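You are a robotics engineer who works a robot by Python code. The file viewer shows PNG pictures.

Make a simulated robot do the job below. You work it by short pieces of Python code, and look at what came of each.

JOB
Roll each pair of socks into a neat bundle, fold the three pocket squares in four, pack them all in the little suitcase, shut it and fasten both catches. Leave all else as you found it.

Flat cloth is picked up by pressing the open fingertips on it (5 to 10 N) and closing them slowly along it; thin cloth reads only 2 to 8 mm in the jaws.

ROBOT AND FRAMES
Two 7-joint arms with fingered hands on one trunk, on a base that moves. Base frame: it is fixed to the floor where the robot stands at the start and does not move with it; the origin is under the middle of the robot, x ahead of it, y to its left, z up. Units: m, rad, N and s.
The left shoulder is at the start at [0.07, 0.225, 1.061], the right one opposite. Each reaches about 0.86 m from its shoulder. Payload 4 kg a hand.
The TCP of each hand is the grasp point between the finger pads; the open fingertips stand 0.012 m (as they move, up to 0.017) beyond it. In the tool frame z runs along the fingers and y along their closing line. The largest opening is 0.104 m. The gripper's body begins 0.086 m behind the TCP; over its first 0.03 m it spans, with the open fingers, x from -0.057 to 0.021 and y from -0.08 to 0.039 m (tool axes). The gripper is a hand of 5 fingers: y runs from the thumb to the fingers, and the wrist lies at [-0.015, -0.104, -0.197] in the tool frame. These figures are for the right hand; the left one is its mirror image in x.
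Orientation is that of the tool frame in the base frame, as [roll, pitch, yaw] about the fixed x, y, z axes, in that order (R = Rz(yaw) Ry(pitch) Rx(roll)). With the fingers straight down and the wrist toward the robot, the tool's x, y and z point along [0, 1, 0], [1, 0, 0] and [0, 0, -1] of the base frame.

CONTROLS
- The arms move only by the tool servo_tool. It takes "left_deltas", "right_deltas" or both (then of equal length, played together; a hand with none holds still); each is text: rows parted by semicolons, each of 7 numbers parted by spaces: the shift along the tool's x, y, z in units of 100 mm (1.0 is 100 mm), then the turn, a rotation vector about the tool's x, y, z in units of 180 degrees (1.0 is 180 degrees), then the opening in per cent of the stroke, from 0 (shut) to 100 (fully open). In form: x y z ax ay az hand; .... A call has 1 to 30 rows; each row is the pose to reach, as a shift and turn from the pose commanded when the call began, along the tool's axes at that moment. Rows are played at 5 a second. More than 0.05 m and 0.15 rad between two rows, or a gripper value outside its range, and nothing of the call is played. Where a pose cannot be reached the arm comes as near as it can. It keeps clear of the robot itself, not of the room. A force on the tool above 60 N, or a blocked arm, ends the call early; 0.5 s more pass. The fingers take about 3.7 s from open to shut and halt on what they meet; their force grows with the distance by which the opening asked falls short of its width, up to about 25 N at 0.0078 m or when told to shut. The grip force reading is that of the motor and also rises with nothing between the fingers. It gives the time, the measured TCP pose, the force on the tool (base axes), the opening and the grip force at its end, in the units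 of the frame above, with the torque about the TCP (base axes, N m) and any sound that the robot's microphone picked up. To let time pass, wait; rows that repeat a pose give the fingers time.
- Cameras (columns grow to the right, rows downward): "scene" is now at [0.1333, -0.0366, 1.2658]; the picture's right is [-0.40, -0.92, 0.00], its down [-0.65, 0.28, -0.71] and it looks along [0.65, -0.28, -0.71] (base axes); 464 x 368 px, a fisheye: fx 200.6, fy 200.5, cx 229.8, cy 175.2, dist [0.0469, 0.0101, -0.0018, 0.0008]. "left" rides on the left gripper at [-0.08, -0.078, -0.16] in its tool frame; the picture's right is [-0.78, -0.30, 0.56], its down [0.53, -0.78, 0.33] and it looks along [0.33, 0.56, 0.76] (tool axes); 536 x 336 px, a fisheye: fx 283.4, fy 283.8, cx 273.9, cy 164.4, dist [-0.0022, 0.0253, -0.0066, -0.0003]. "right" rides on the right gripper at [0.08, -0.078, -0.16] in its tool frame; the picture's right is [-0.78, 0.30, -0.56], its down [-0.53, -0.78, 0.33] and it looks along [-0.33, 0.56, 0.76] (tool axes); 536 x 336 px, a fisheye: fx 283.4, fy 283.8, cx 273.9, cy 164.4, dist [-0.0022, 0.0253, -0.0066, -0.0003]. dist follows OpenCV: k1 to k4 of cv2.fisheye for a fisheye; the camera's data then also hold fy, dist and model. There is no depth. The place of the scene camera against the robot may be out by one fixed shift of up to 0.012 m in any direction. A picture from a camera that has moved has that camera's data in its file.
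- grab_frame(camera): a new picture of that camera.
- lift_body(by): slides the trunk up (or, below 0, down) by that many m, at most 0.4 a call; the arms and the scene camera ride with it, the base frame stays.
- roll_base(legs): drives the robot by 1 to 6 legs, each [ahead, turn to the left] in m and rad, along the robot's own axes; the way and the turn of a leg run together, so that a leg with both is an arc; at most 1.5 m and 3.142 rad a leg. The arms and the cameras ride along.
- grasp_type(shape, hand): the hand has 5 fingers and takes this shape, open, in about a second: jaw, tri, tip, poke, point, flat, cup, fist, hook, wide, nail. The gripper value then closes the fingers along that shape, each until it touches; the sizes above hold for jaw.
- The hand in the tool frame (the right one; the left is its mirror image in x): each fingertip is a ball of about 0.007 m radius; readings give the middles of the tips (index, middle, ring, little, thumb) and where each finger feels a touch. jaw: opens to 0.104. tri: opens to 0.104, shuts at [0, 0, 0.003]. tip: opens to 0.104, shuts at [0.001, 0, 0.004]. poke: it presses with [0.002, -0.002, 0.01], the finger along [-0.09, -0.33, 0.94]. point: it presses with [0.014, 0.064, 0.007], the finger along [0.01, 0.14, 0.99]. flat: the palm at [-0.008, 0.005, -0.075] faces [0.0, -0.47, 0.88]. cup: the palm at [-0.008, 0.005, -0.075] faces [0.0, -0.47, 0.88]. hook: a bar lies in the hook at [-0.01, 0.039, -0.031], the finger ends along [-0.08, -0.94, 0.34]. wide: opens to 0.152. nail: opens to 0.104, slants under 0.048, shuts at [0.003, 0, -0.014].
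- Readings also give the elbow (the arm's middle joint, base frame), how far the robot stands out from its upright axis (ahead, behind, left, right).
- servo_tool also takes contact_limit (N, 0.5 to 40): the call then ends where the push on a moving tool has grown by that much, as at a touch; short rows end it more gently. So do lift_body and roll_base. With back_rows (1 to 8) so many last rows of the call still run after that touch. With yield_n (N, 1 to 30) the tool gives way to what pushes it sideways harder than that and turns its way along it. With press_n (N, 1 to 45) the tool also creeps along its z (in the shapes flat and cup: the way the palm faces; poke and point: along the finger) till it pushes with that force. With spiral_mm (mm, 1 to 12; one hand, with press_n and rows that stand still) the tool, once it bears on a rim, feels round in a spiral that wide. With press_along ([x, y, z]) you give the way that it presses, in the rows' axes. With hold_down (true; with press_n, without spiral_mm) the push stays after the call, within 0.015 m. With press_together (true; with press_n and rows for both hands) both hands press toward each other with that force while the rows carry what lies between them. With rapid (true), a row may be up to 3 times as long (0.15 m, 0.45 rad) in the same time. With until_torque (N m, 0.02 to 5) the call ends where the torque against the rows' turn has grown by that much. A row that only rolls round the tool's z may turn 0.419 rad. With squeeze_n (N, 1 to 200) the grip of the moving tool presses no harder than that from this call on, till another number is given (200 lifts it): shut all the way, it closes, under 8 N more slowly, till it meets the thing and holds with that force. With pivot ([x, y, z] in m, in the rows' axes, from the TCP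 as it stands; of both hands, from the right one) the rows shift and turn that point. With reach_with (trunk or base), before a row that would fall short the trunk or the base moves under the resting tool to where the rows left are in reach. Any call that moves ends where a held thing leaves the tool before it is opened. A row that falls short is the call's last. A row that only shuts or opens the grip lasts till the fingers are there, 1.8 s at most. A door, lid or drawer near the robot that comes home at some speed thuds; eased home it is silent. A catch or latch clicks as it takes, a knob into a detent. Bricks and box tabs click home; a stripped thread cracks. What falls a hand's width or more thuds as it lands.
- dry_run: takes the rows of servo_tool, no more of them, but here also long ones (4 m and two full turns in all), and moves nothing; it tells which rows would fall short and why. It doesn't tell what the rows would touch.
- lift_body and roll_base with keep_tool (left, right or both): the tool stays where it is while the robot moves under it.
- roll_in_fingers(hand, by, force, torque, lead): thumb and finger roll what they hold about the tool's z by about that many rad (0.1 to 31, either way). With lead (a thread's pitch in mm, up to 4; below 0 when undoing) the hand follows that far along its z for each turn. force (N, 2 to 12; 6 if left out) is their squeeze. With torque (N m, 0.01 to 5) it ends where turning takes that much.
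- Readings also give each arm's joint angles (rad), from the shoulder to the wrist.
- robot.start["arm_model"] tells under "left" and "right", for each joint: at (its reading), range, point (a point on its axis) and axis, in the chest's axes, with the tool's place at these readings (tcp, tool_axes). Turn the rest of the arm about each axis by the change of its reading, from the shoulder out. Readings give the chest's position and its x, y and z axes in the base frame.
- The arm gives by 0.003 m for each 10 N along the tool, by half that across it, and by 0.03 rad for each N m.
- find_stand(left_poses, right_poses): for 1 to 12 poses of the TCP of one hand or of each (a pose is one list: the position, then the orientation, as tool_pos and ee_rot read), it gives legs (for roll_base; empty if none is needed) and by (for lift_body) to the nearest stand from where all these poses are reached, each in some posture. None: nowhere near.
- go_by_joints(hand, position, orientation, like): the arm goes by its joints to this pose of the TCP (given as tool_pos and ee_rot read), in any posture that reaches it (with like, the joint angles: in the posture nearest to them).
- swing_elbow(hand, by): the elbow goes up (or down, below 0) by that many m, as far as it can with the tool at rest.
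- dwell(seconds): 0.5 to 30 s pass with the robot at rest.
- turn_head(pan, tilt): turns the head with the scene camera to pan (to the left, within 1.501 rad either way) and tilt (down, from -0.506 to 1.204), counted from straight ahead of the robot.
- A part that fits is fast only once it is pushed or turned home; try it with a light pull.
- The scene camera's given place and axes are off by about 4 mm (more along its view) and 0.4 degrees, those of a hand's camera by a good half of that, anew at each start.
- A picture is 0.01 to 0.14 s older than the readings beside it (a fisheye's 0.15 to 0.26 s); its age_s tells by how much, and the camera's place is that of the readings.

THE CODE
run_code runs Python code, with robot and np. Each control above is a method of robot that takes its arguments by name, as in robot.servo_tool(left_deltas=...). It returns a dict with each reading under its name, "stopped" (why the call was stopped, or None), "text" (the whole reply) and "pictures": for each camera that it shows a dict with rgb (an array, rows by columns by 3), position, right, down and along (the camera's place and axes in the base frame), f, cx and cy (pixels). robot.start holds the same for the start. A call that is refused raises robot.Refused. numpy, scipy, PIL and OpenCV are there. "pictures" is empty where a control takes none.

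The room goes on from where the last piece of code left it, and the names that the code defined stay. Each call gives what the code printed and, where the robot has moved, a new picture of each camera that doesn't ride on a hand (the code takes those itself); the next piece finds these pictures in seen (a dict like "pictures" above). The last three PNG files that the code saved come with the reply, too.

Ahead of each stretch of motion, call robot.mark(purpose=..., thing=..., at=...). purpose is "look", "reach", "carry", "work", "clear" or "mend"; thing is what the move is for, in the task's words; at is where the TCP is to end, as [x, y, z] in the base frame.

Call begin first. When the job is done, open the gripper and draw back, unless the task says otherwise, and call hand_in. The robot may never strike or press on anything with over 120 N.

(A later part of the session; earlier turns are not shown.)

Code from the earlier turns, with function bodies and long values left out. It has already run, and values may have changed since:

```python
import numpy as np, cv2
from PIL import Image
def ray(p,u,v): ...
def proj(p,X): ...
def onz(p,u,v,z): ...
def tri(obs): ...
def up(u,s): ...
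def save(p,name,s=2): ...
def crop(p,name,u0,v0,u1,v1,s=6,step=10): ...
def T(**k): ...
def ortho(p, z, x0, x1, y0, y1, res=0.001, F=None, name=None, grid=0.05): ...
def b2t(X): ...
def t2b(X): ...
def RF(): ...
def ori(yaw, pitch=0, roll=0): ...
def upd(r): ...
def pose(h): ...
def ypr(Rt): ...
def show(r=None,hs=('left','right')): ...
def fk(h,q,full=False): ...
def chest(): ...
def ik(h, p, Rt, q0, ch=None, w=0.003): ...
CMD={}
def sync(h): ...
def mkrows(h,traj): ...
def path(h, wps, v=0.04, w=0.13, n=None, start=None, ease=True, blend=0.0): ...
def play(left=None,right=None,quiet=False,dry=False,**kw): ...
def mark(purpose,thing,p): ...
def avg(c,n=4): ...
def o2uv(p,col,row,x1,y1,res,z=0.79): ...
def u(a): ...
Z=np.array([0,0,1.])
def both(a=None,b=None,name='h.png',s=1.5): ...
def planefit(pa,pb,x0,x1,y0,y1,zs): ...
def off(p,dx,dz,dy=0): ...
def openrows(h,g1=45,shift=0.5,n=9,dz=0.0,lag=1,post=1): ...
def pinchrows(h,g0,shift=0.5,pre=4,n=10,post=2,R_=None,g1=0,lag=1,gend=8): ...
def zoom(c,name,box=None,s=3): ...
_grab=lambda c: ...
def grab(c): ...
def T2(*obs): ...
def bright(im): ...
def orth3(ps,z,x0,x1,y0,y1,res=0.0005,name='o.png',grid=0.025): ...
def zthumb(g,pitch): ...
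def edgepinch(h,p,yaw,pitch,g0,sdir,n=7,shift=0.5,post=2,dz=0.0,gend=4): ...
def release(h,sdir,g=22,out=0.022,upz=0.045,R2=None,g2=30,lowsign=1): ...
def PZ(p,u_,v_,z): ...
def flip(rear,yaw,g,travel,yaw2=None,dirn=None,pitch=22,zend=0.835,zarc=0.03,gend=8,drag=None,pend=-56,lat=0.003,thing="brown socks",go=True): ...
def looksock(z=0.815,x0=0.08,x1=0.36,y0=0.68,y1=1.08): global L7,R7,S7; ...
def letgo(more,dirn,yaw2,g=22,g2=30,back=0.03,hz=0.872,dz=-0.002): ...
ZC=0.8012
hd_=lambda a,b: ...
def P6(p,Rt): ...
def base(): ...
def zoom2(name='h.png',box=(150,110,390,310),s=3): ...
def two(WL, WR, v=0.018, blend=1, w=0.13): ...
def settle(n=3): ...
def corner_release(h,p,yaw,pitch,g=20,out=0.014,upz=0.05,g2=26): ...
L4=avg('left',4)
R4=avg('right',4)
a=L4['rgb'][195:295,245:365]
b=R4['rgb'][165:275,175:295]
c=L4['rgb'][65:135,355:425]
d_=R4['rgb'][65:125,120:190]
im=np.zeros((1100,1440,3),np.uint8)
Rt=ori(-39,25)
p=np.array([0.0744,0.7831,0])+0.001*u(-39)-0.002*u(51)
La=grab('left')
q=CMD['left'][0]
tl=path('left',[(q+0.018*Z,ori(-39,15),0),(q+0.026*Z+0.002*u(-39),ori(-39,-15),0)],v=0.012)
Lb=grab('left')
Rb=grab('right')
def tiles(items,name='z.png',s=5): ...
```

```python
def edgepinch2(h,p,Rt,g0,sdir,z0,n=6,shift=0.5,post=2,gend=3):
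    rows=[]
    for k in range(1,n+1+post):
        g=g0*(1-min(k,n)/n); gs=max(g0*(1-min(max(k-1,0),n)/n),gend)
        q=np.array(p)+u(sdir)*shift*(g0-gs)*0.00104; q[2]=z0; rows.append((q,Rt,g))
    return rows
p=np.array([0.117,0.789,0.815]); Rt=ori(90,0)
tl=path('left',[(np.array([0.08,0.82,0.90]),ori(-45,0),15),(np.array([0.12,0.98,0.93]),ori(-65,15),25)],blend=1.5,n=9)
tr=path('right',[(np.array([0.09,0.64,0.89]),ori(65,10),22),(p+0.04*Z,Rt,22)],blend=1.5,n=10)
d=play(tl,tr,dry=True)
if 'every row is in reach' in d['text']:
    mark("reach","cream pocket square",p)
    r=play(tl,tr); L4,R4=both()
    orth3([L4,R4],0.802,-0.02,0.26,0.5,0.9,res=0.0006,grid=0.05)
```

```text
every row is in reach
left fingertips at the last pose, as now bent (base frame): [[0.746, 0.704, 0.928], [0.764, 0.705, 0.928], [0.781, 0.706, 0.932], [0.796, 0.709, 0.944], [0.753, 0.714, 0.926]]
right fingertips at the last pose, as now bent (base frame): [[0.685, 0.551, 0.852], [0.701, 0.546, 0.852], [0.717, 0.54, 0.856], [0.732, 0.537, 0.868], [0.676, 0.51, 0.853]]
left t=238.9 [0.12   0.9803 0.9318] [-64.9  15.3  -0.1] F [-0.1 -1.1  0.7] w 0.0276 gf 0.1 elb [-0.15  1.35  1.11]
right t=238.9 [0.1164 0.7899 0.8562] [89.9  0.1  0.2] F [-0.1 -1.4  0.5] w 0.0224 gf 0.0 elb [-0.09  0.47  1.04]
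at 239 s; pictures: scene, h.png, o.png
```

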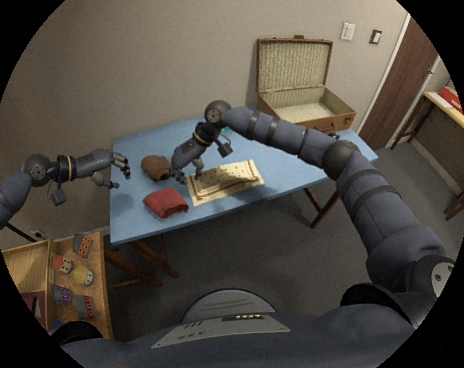

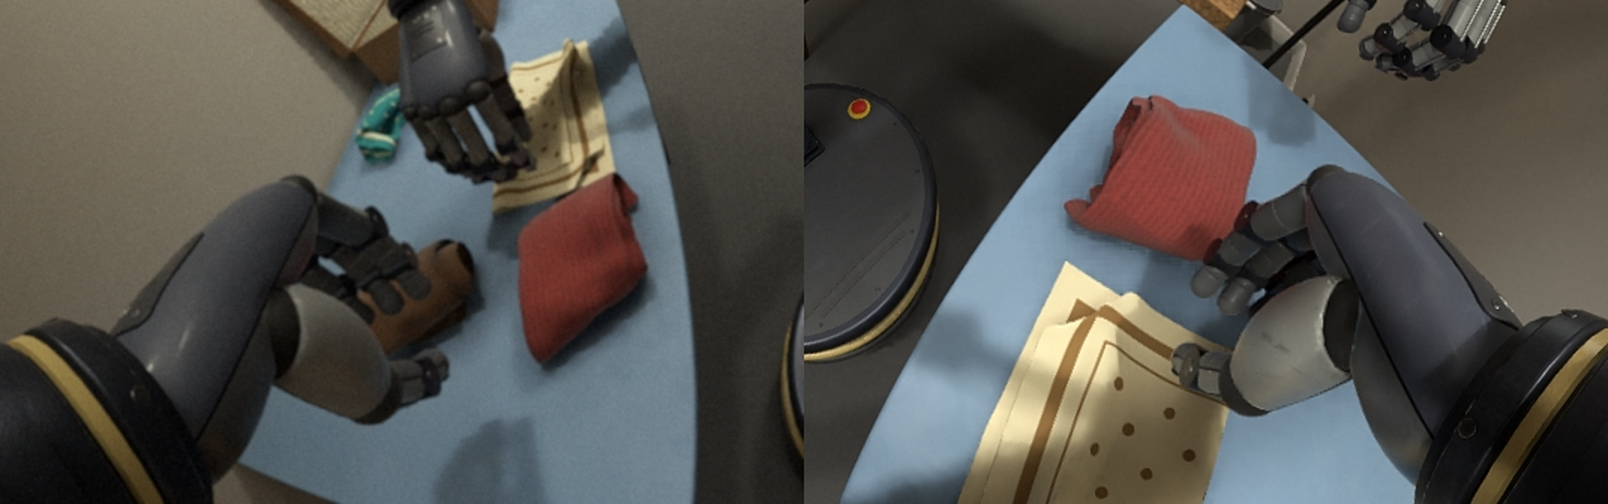

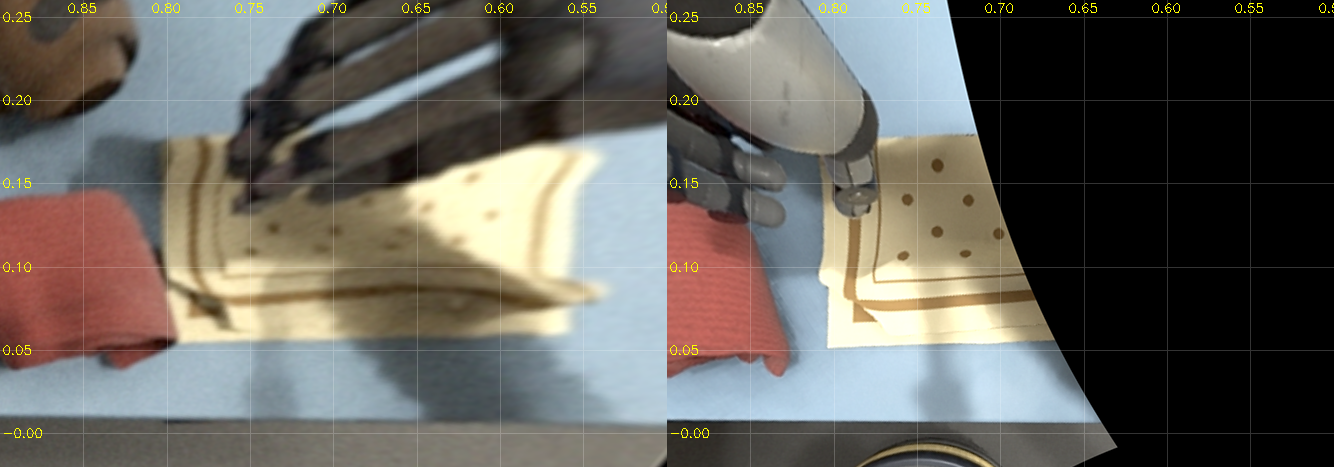

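```python
p=np.array([0.116,0.7885,0.8155]); Rt=ori(90,0)
mark("reach","cream pocket square",p)
r=play(right=path('right',[(p,Rt,20)],n=4),quiet=True)
r=play(right=pinchrows('right',20,shift=-0.45,n=7,gend=3,pre=3),press_n=6,squeeze_n=15)
Ra=grab('right')
q=CMD['right'][0].copy()
W=[(q+[0,-0.004,0.025],ori(90,3),0),(np.array([0.117,0.745,0.872]),ori(90,8),0),(np.array([0.118,0.70,0.888]),ori(89,14),0)]
mark("work","cream pocket square",W[-1][0])
r=play(right=path('right',W,v=0.016,blend=1)); settle()
L4=grab('left'); R4=grab('right'); S7=grab('scene'); both(Ra,R4)
tiles([(L4,(300,0,430,130)),(S7,(170,130,280,230))],s=6)
```

```text
right t=243.4 [0.1148 0.7839 0.8119] [89.9  0.5  0.1] F [-1.5  2.2  6.1] w 0.0055 gf 15.3 elb [-0.1   0.47  1.01]
   right_touch [[0.0093, 0.0111, 0.0119], None, None, None, None]
right t=245.6 [0.1183 0.6982 0.885 ] [89.2 13.5 -0. ] F [0.1 1.1 0.5] w 0.0032 gf 14.3 elb [-0.14  0.41  1.02]
at 246 s; pictures: scene, h.png, z.png
```

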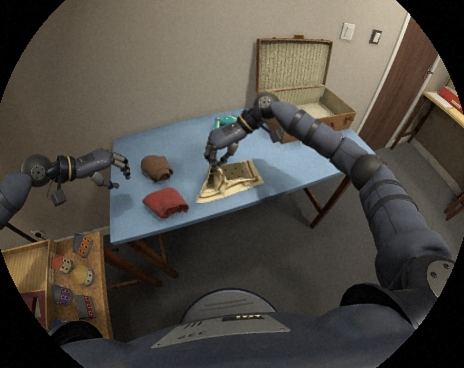

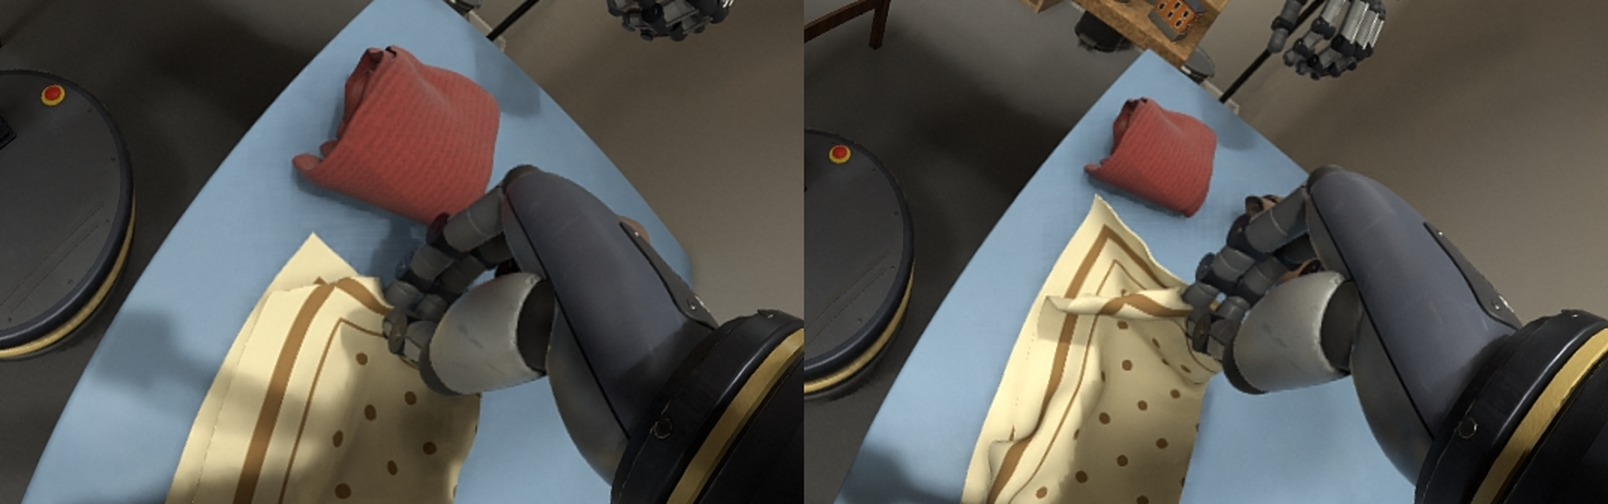

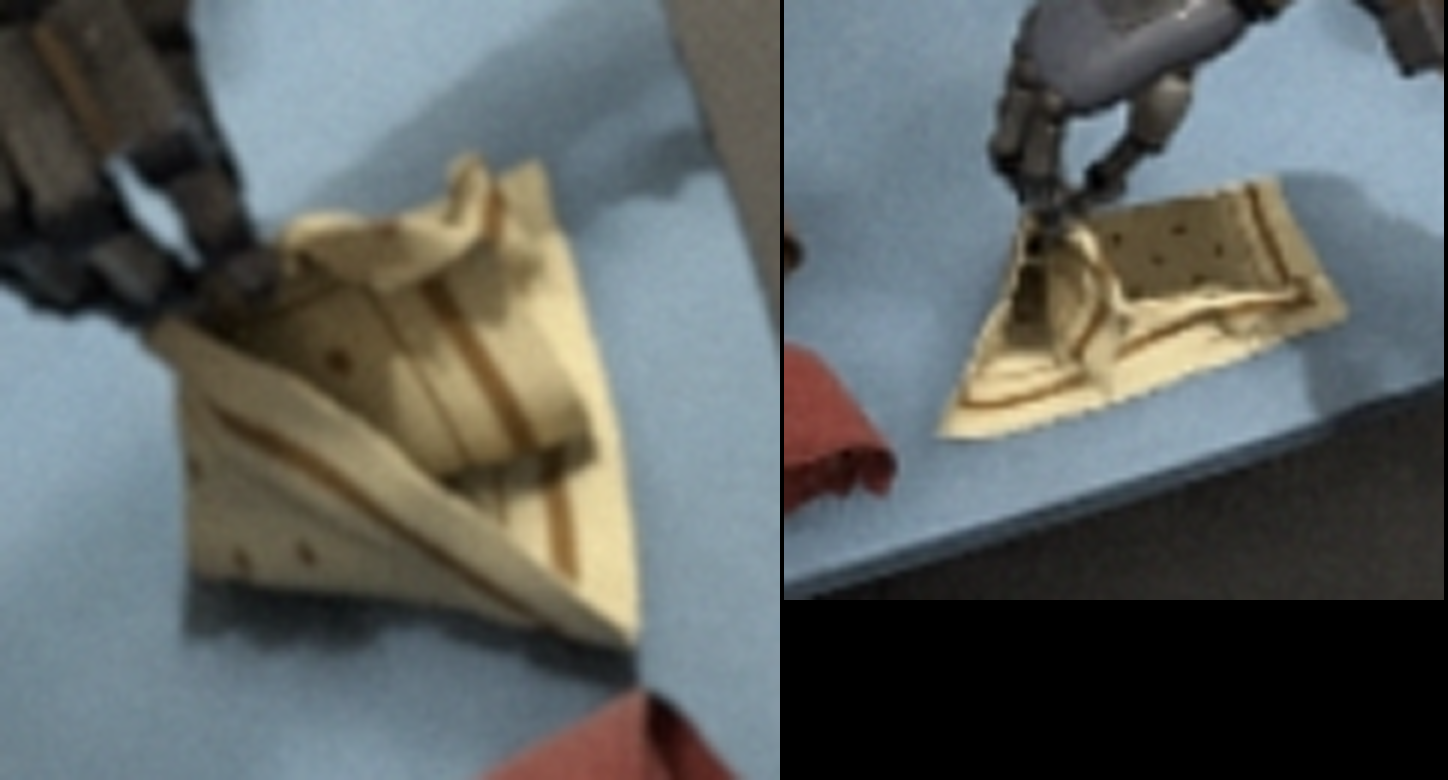

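```python
R4=avg('right',4); L4=avg('left',4); S7=avg('scene',4)
tiles([(R4,(140,120,290,290)),(L4,(330,20,420,120))],s=6)
crop(S7,'s.png',185,150,275,215,s=12)
```

```text
at 246 s; pictures: z.png, s.png
```

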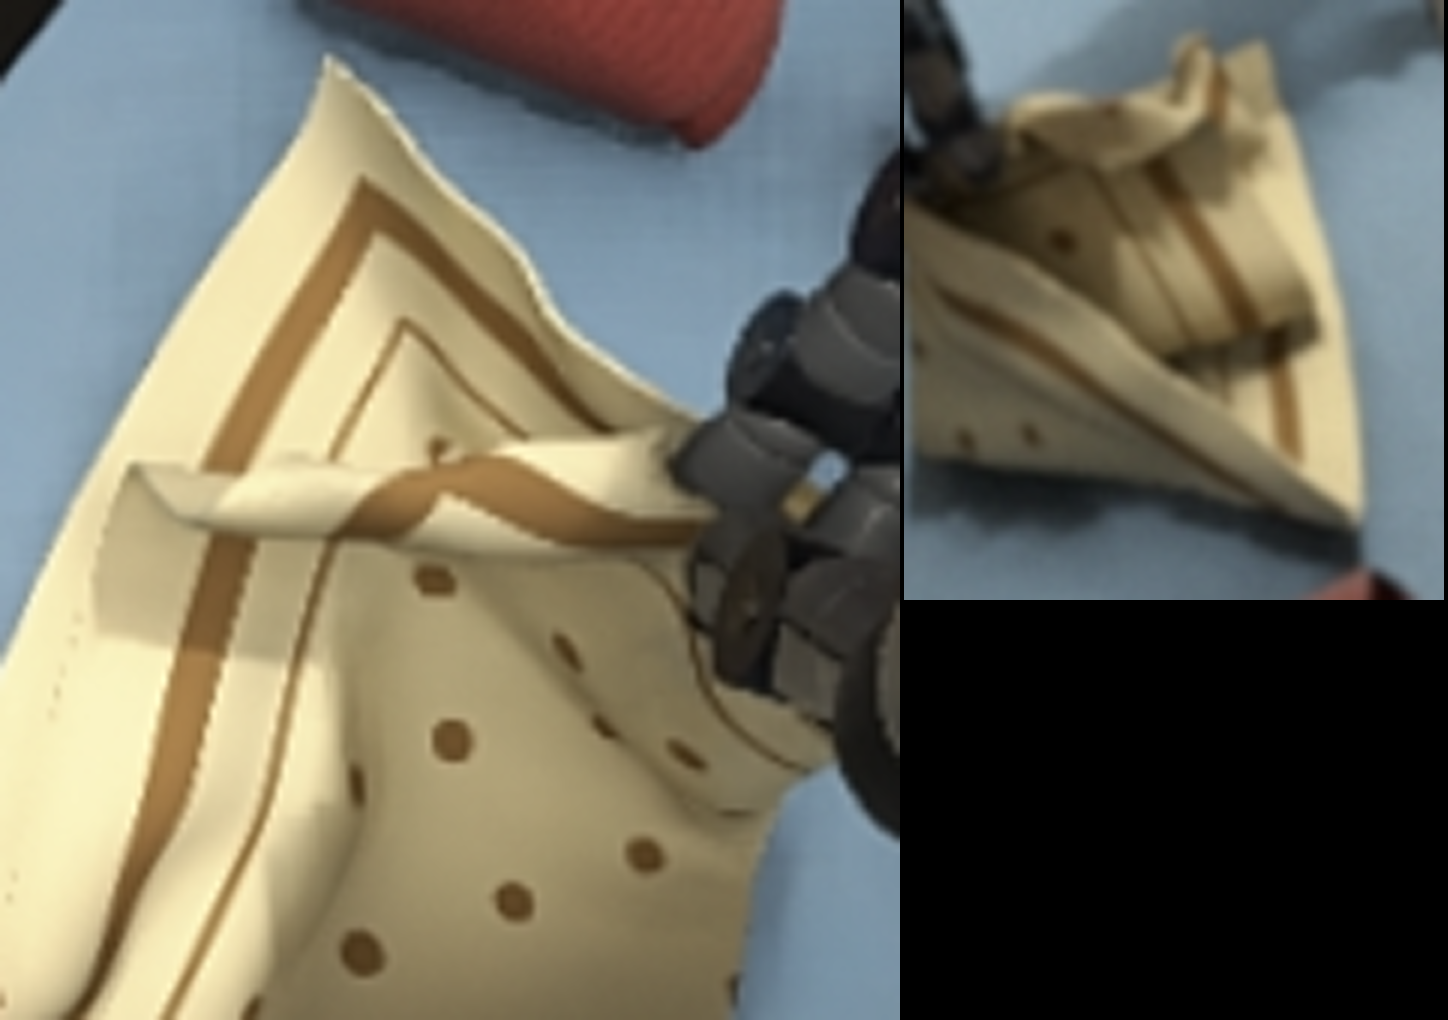

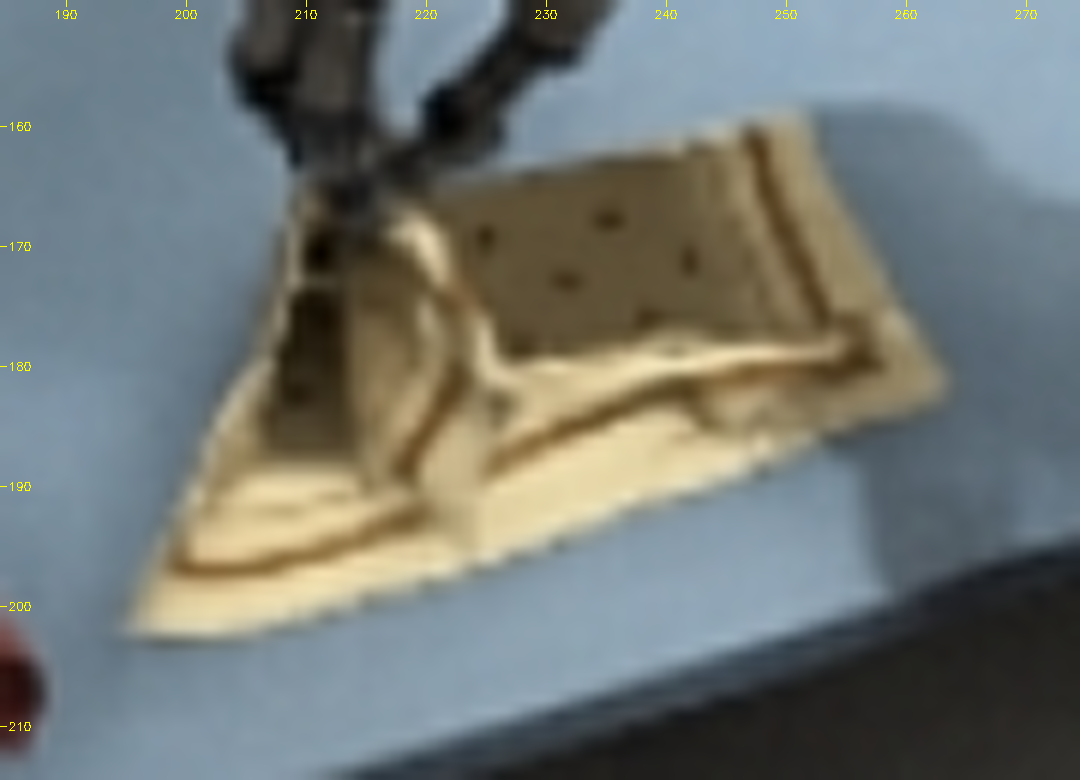

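```python
W=[(np.array([0.114,0.745,0.872]),ori(90,6),0),(np.array([0.108,0.787,0.845]),ori(90,0,10),0),(np.array([0.106,0.793,0.828]),ori(90,0,6),0),(np.array([0.113,0.784,0.8155]),ori(90,0),0)]
tr=path('right',W,v=0.014,blend=0.6)
q=tr[-1][0]
for g in (6,12,18,24,28): tr.append((q+u(90)*0.00052*max(g-6,0)+Z*(-0.001),ori(90,0),g))
q=tr[-1][0]; tr+=[(q+0.008*Z,ori(90,0),30),(q+0.022*Z,ori(90,0),32)]
mark("mend","cream pocket square",tr[-1][0])
r=play(right=tr); settle()
L4=grab('left'); R4=grab('right'); S7=grab('scene')
tiles([(R4,(150,110,330,300)),(L4,(300,10,430,150))],s=5)
orth3([L4,R4],0.802,-0.02,0.26,0.5,0.9,res=0.0006,grid=0.05)
```

```text
right t=249.7 [0.1134 0.7932 0.8333] [90.1 -0.4 -0.1] F [ 0.4 -0.  -1.8] w 0.0359 gf 0.1 elb [-0.1   0.48  1.02]
at 250 s; pictures: scene, z.png, o.png
```

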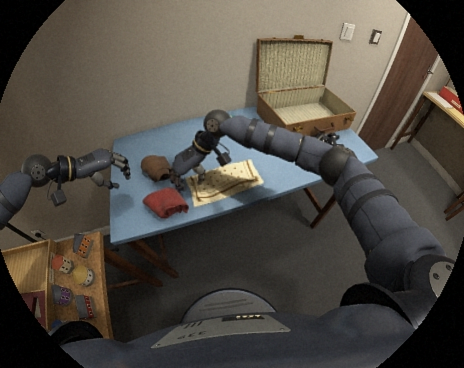

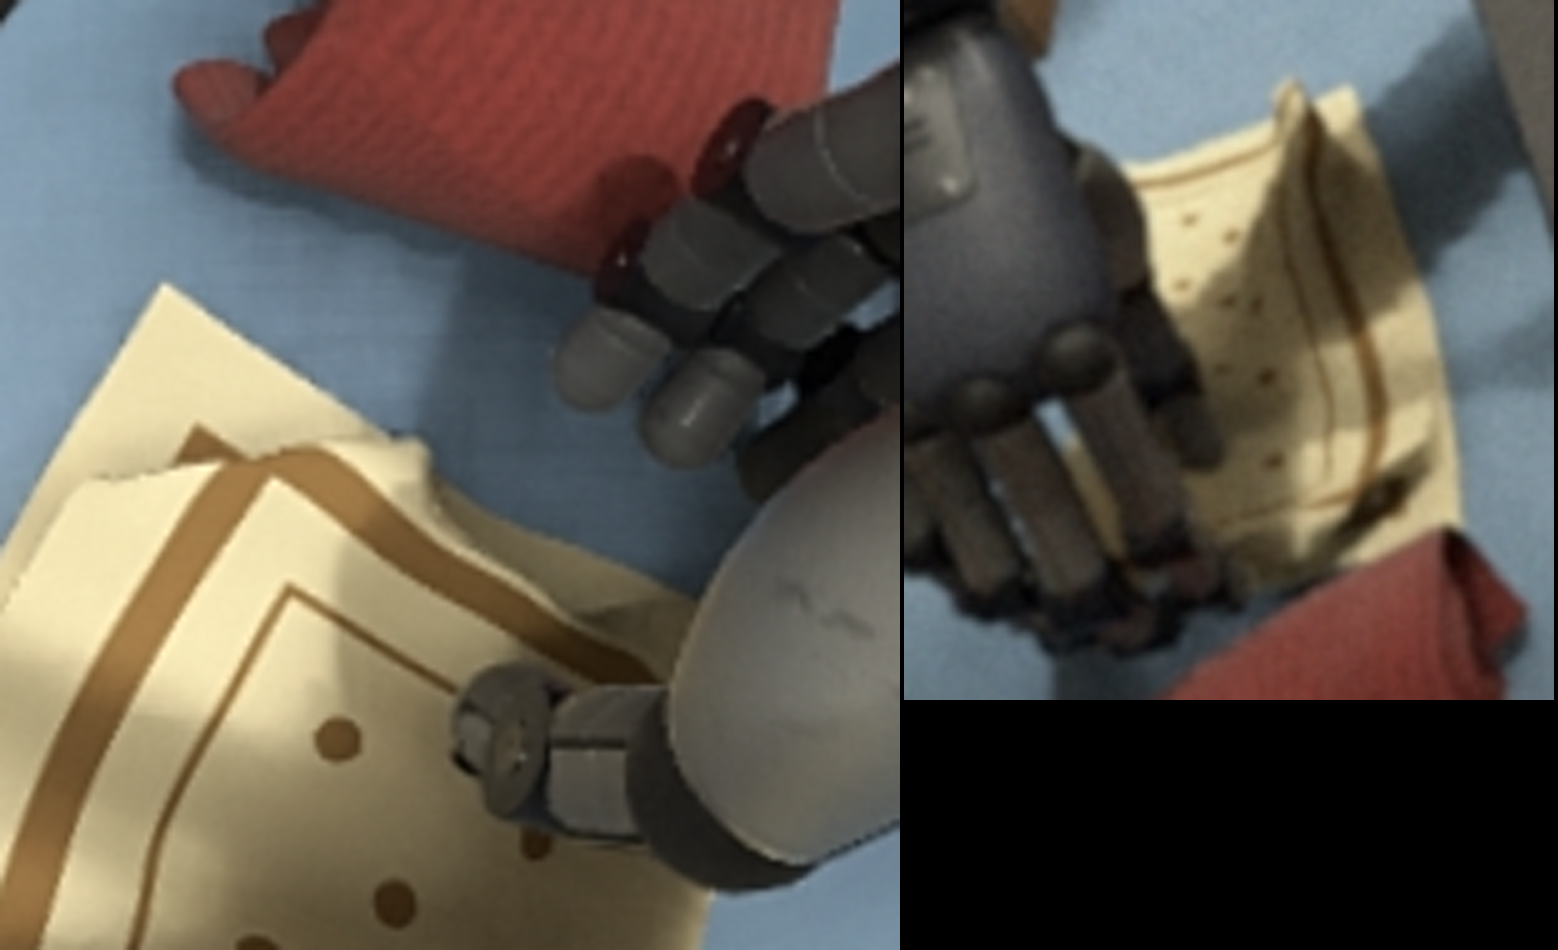

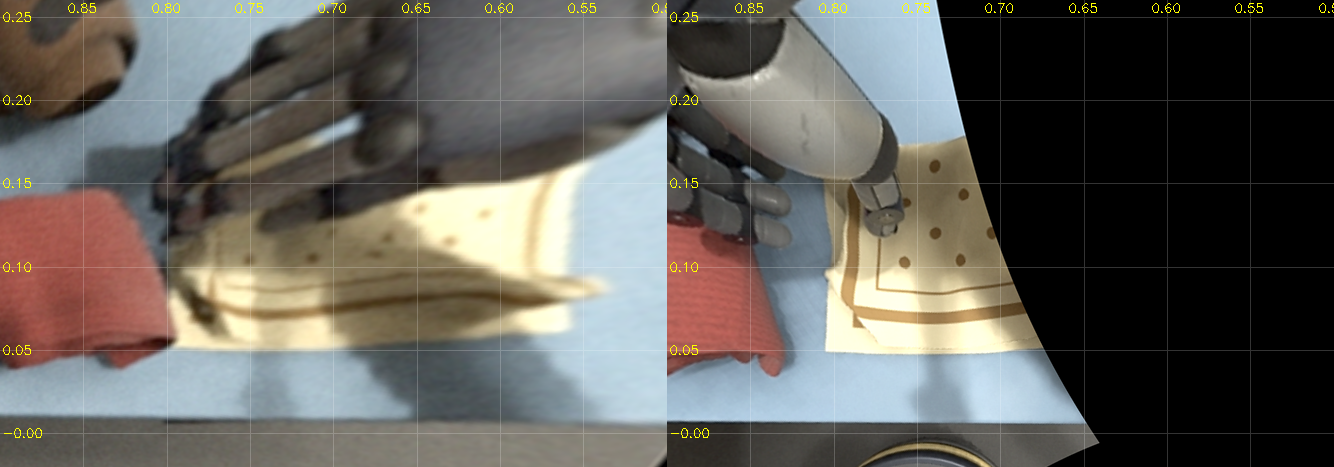

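```python
p=np.array([0.110,0.790,0.8145]); Rt=ori(90,-2.5)
mark("reach","cream pocket square",p)
r=play(right=path('right',[(p,Rt,31)],n=2),quiet=True)
r=play(right=pinchrows('right',31,shift=-0.5,n=8,gend=4,pre=3,R_=Rt),press_n=7,squeeze_n=10)
Ra=grab('right')
q=CMD['right'][0].copy()
W=[(q+[0,-0.003,0.02],ori(90,2),0),(q+[0.001,-0.018,0.045],ori(90,6),0)]
mark("work","cream pocket square",W[-1][0])
r=play(right=path('right',W,v=0.016,blend=1)); settle()
L4=grab('left'); R4=grab('right'); S7=grab('scene'); both(Ra,R4)
tiles([(L4,(300,0,430,130)),(S7,(170,130,280,230))],s=6)
```

```text
right t=253.8 [0.1108 0.7762 0.8115] [90.1 -2.6 -0.3] F [0.8 5.8 7.6] w 0.0131 gf 10.1 elb [-0.1   0.47  1.02]
   right_touch [[0.0096, 0.0105, 0.0107], None, None, None, None]
right t=255.3 [0.1112 0.7553 0.8523] [90.1  5.4  0.2] F [ 0.4 -0.7 -1.1] w 0.0072 gf 10.5 elb [-0.12  0.44  1.02]
at 255 s; pictures: scene, h.png, z.png
```

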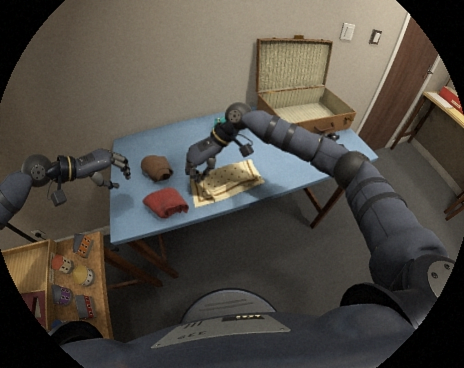

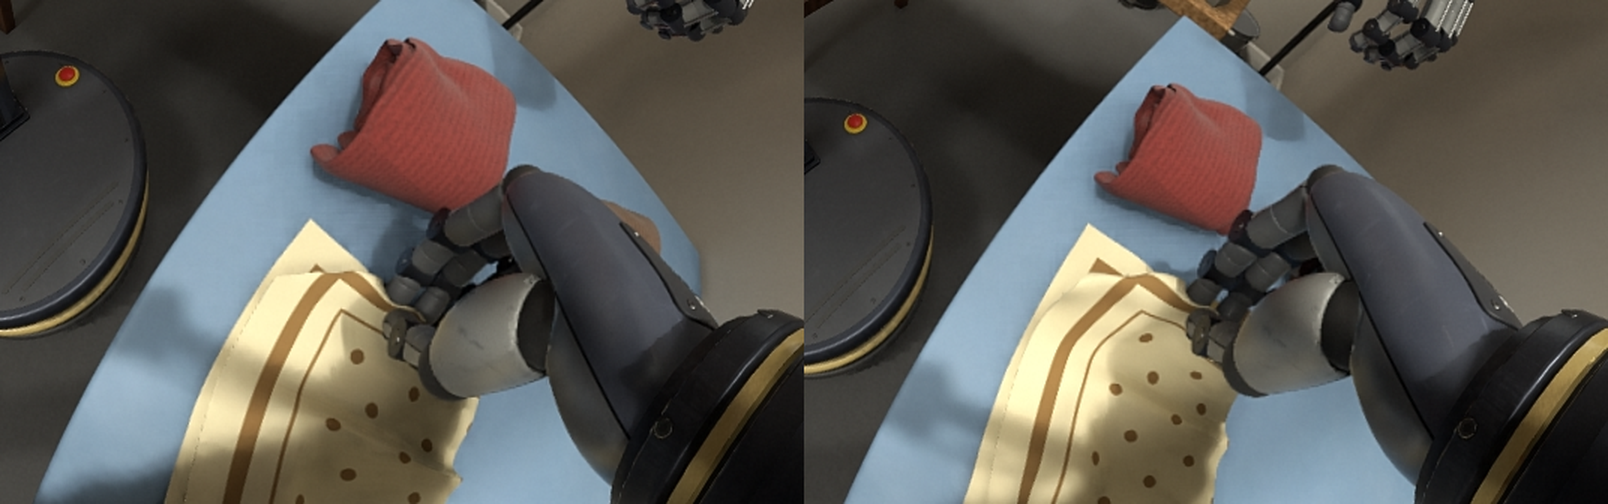

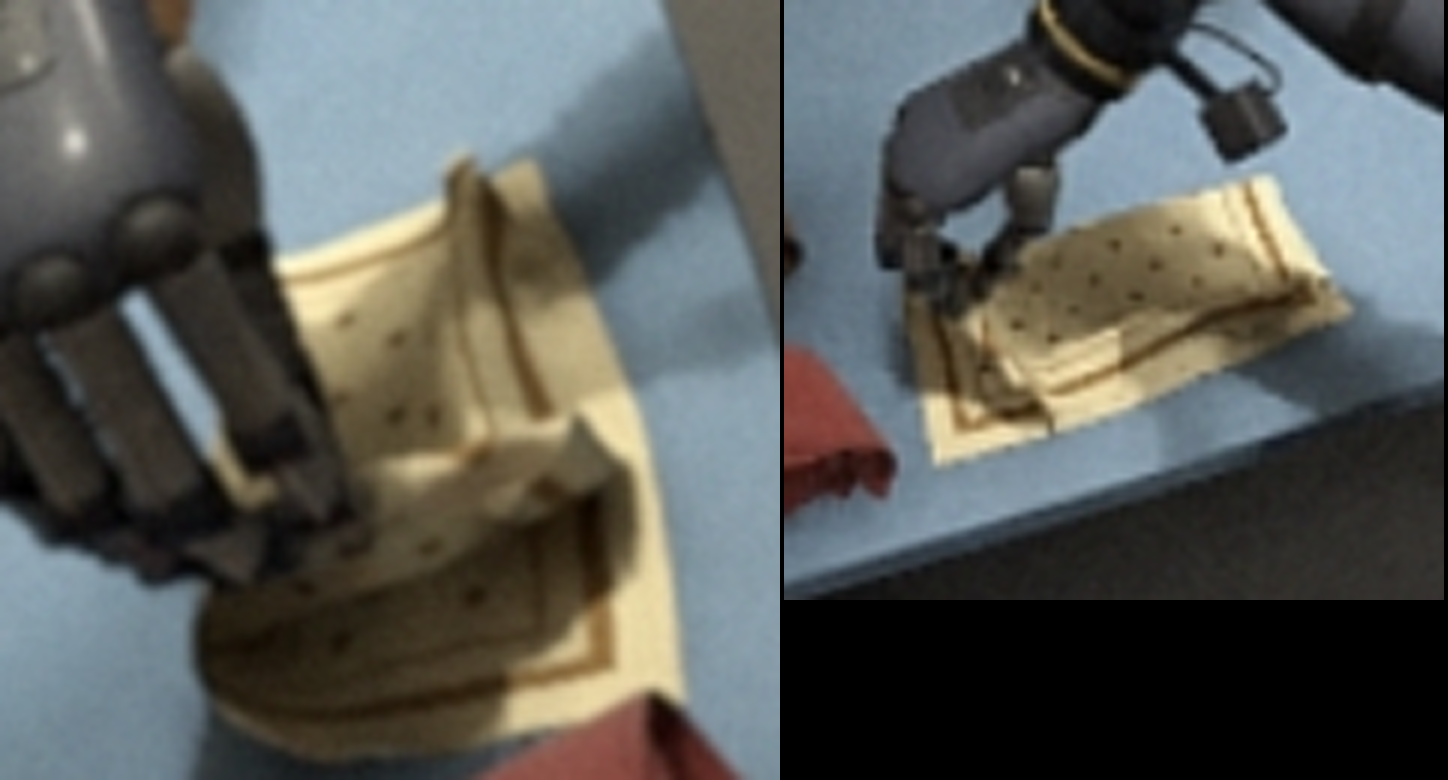

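```python
mark("mend","cream pocket square",CMD['right'][0])
r=upd(robot.roll_base(legs=[[0.108,-0.25]],keep_tool='both')); sync('left'); sync('right'); show(r); print(base())
q=CMD['right'][0].copy()
tr=path('right',[(np.array([0.112,0.725,0.872]),ori(90,14),0),(np.array([0.113,0.69,0.88]),ori(90,24),0)],v=0.016,blend=1)
tl=path('left',[(np.array([0.07,0.86,0.91]),ori(-65,25),30)],n=len(tr))
d=play(tl,tr,dry=True)
if 'every row is in reach' in d['text']:
    mark("mend","cream pocket square",tr[-1][0])
    r=play(tl,tr); settle(); L4,R4=both(); S7=avg('scene',3)
    orth3([L4,S7,R4],0.81,-0.02,0.26,0.5,0.88,res=0.0007,grid=0.05)
```

```text
left t=258.6 [0.1169 0.9816 0.9311] [-65.2  14.9  -0.1] F [-0.3 -1.5  0.3] w 0.0276 gf 0.0 elb [-0.17  1.31  1.19]
right t=258.6 [0.1095 0.7566 0.8521] [89.8  5.8  0.2] F [-0.2 -1.6 -0.4] w 0.007 gf 9.8 elb [-0.09  0.41  1.  ]
[-0.3029  0.8061 -0.451 ]
left hand would fall short: row 2, 3, 4, 5, 6 (row 2: joint 4 at its end (1 is at the shoulder); short by 0.01 m and 0.017 rad; the last pose is in reach with the trunk moved by 0.1 m; with reach_with the robot looks for a place from which the rows are in reach)
left fingertips at the last pose, as now bent (base frame): [[0.66, 0.593, 0.915], [0.677, 0.593, 0.915], [0.694, 0.595, 0.919], [0.708, 0.6, 0.93], [0.663, 0.629, 0.899]]
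right fingertips at the last pose, as now bent (base frame): [[0.644, 0.45, 0.882], [0.659, 0.443, 0.881], [0.673, 0.433, 0.883], [0.687, 0.426, 0.895], [0.644, 0.436, 0.879]]
at 259 s; pictures: scene
```

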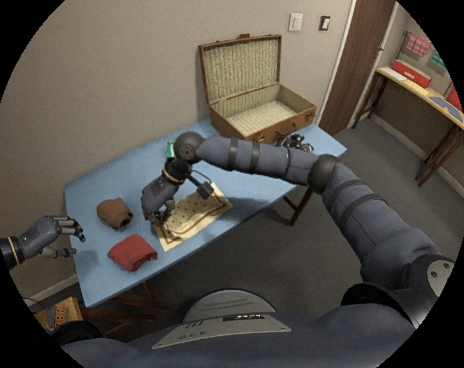

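```python
tl=path('left',[(np.array([0.095,0.835,0.885]),ori(-82,28),30)],n=len(tr))
d=play(tl,tr,dry=True)
if 'every row is in reach' in d['text']:
    mark("mend","cream pocket square",tr[-1][0])
    r=play(tl,tr); settle(); L4,R4=both(); S7=avg('scene',3)
    orth3([L4,S7,R4],0.81,-0.02,0.26,0.5,0.88,res=0.0007,grid=0.05)
```

```text
every row is in reach
left fingertips at the last pose, as now bent (base frame): [[0.669, 0.563, 0.891], [0.686, 0.558, 0.891], [0.702, 0.555, 0.895], [0.718, 0.557, 0.906], [0.683, 0.595, 0.873]]
right fingertips at the last pose, as now bent (base frame): [[0.644, 0.45, 0.882], [0.659, 0.443, 0.881], [0.673, 0.433, 0.883], [0.687, 0.426, 0.895], [0.644, 0.436, 0.879]]
left t=260.4 [0.0954 0.8349 0.8848] [-82.   27.9   0.2] F [ 1.6 -1.5  0.4] w 0.0319 gf 0.0 elb [-0.01  1.29  1.13]
right t=260.4 [0.1125 0.6892 0.88  ] [90.1 23.8  0.1] F [0.6 0.6 0.9] w 0.007 gf 10.3 elb [-0.14  0.37  0.97]
at 261 s; pictures: scene, h.png, o.png
```

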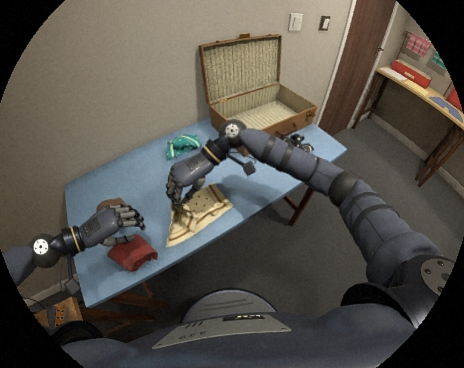

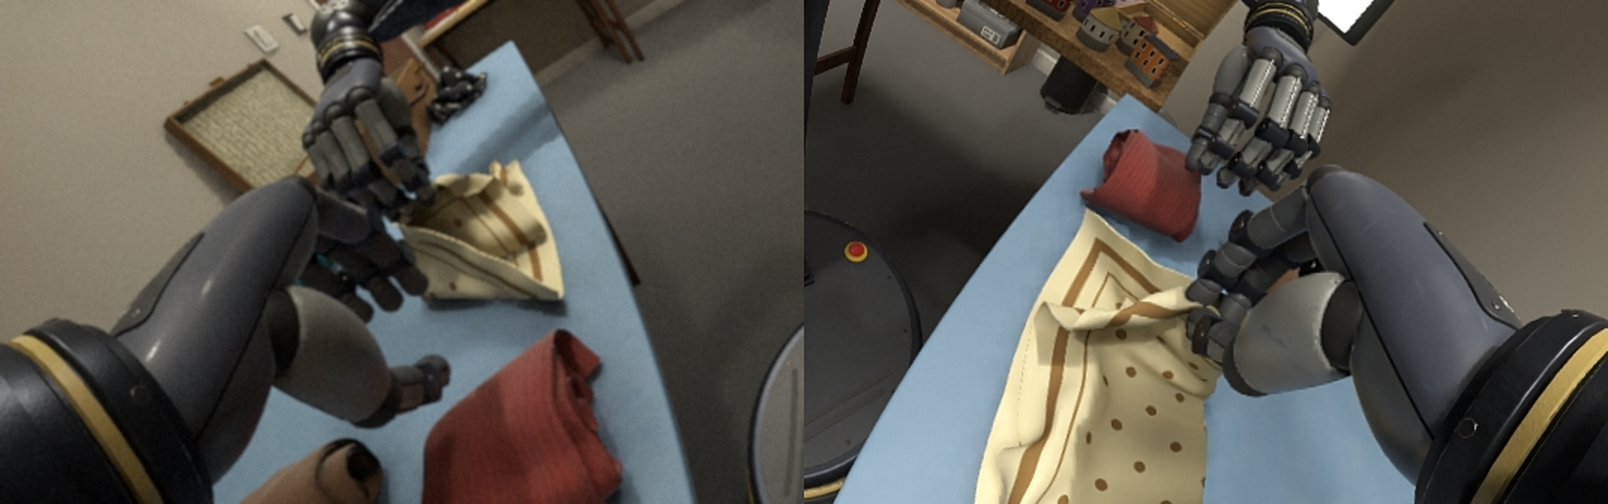

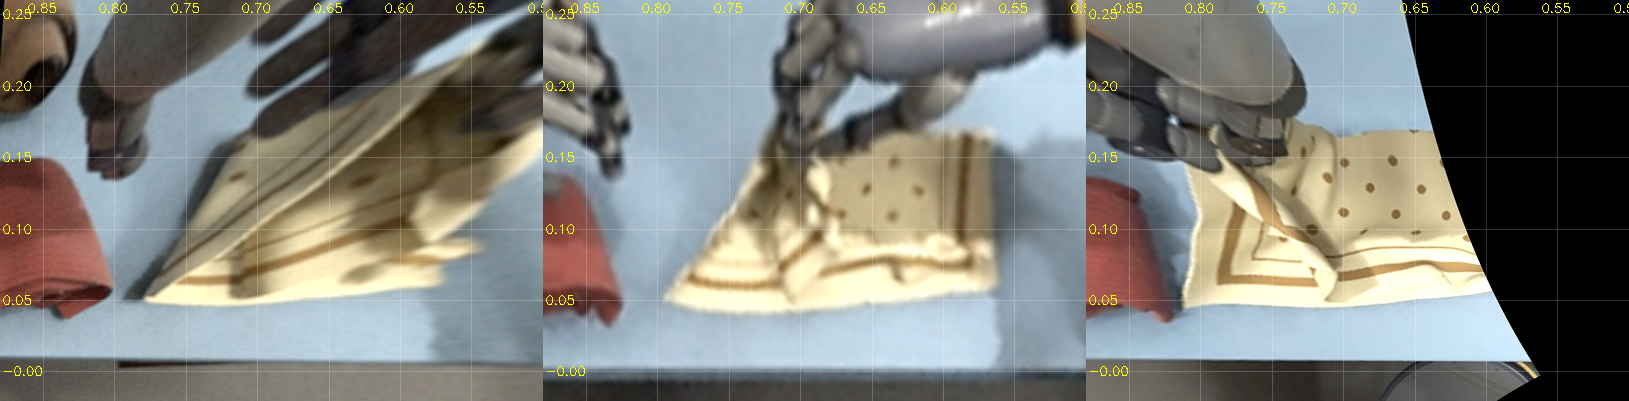

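```python
L4=avg('left',3); R4=avg('right',3)
crop(L4,'l.png',255,100,385,210,s=8); crop(R4,'r.png',165,125,285,235,s=8)
T2((L4,up(562,1.5),up(298,1.5)),(R4,up(284,1.5),up(209,1.5)))
```

```text
[0.046  0.7933 0.823 ] [0.0005 0.0005]
at 261 s; pictures: l.png, r.png
```

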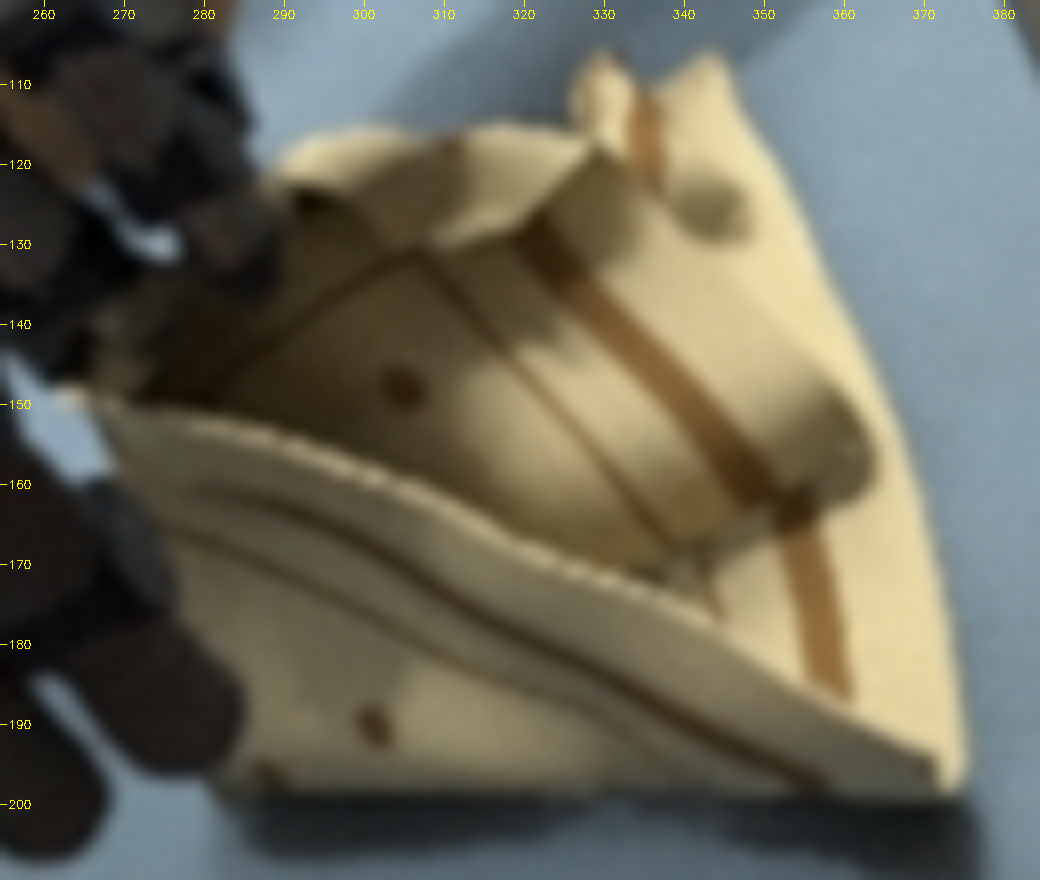

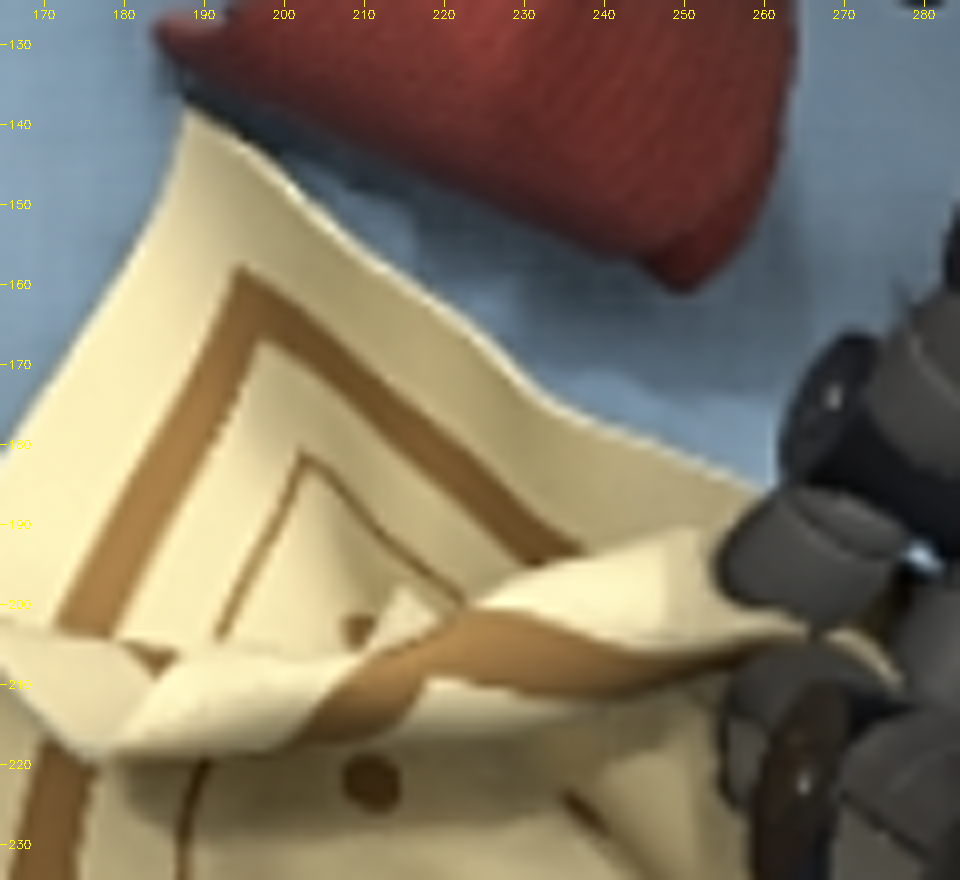

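```python
def curve3(pa,ca,pb,cb):
    cb=np.array(cb,float); t=np.linspace(0,len(cb)-1,200); cbb=np.stack([np.interp(t,range(len(cb)),cb[:,i]) for i in (0,1)],1); out=[]
    for a in ca:
        best=min(((tri([(pa,*a),(pb,*b)])) for b in cbb),key=lambda x:x[1][0]); out.append(b2t(best[0])); print(np.round(out[-1],4),round(best[1][0],4))
    return out
curve3(R4,[(187.5,138),(200,148),(212,158),(224,166),(233,175),(246,180),(258,186)],L4,[(375,198),(360,188),(345,177),(332,172),(320,167),(305,160),(290,154),(275,150),(262,149)])
print('stripe'); curve3(R4,[(195,162),(208,173),(220,183),(232,193)],L4,[(360,199),(345,192),(330,184),(315,176),(303,168),(292,163),(280,161)])
```

```text
[0.0446 0.7933 0.8232] 0.0012
[0.0584 0.7763 0.8335] 0.0
[0.0711 0.7617 0.8421] 0.0001
[0.0823 0.7518 0.8493] 0.0001
[0.0911 0.7424 0.8533] 0.0001
[0.1002 0.7355 0.8614] 0.0001
[0.1088 0.7288 0.8677] 0.0001
stripe
[0.0628 0.7771 0.815 ] 0.0
[0.0775 0.7628 0.8238] 0.0001
[0.0895 0.7504 0.8315] 0.0001
[0.1005 0.7384 0.839 ] 0.0
at 261 s; pictures: none, as the robot has not moved
```

```python
tr=path('right',[(np.array([0.114,0.652,0.872]),ori(90,30),0)],v=0.012)
tl=path('left',[(np.array([0.075,0.805,0.885]),ori(-100,20),26)],n=len(tr))
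d=play(tl,tr,dry=True)
if 'every row is in reach' in d['text']:
    mark("mend","cream pocket square",tr[-1][0])
    r=play(tl,tr); settle(); L4=avg('left',3); R4=avg('right',3); S7=avg('scene',3)
    crop(L4,'l.png',250,90,410,240,s=6); crop(R4,'r.png',150,80,300,240,s=6); crop(S7,'s.png',150,170,250,260,s=9)
```

```text
every row is in reach
left fingertips at the last pose, as now bent (base frame): [[0.634, 0.542, 0.889], [0.648, 0.534, 0.889], [0.663, 0.526, 0.893], [0.678, 0.521, 0.904], [0.66, 0.576, 0.875]]
right fingertips at the last pose, as now bent (base frame): [[0.632, 0.414, 0.875], [0.647, 0.406, 0.874], [0.66, 0.397, 0.875], [0.674, 0.388, 0.887], [0.632, 0.4, 0.871]]
left t=262.1 [0.0748 0.8047 0.8849] [-100.1   19.8    0.2] F [-0.1 -0.3  1.2] w 0.0253 gf 0.0 elb [0.05 1.25 1.12]
right t=262.1 [0.1138 0.6522 0.8725] [89.9 30.   0.2] F [ 1.3 -0.3  0.9] w 0.007 gf 10.0 elb [-0.16  0.36  0.96]
at 262 s; pictures: scene, l.png, r.png, s.png
```

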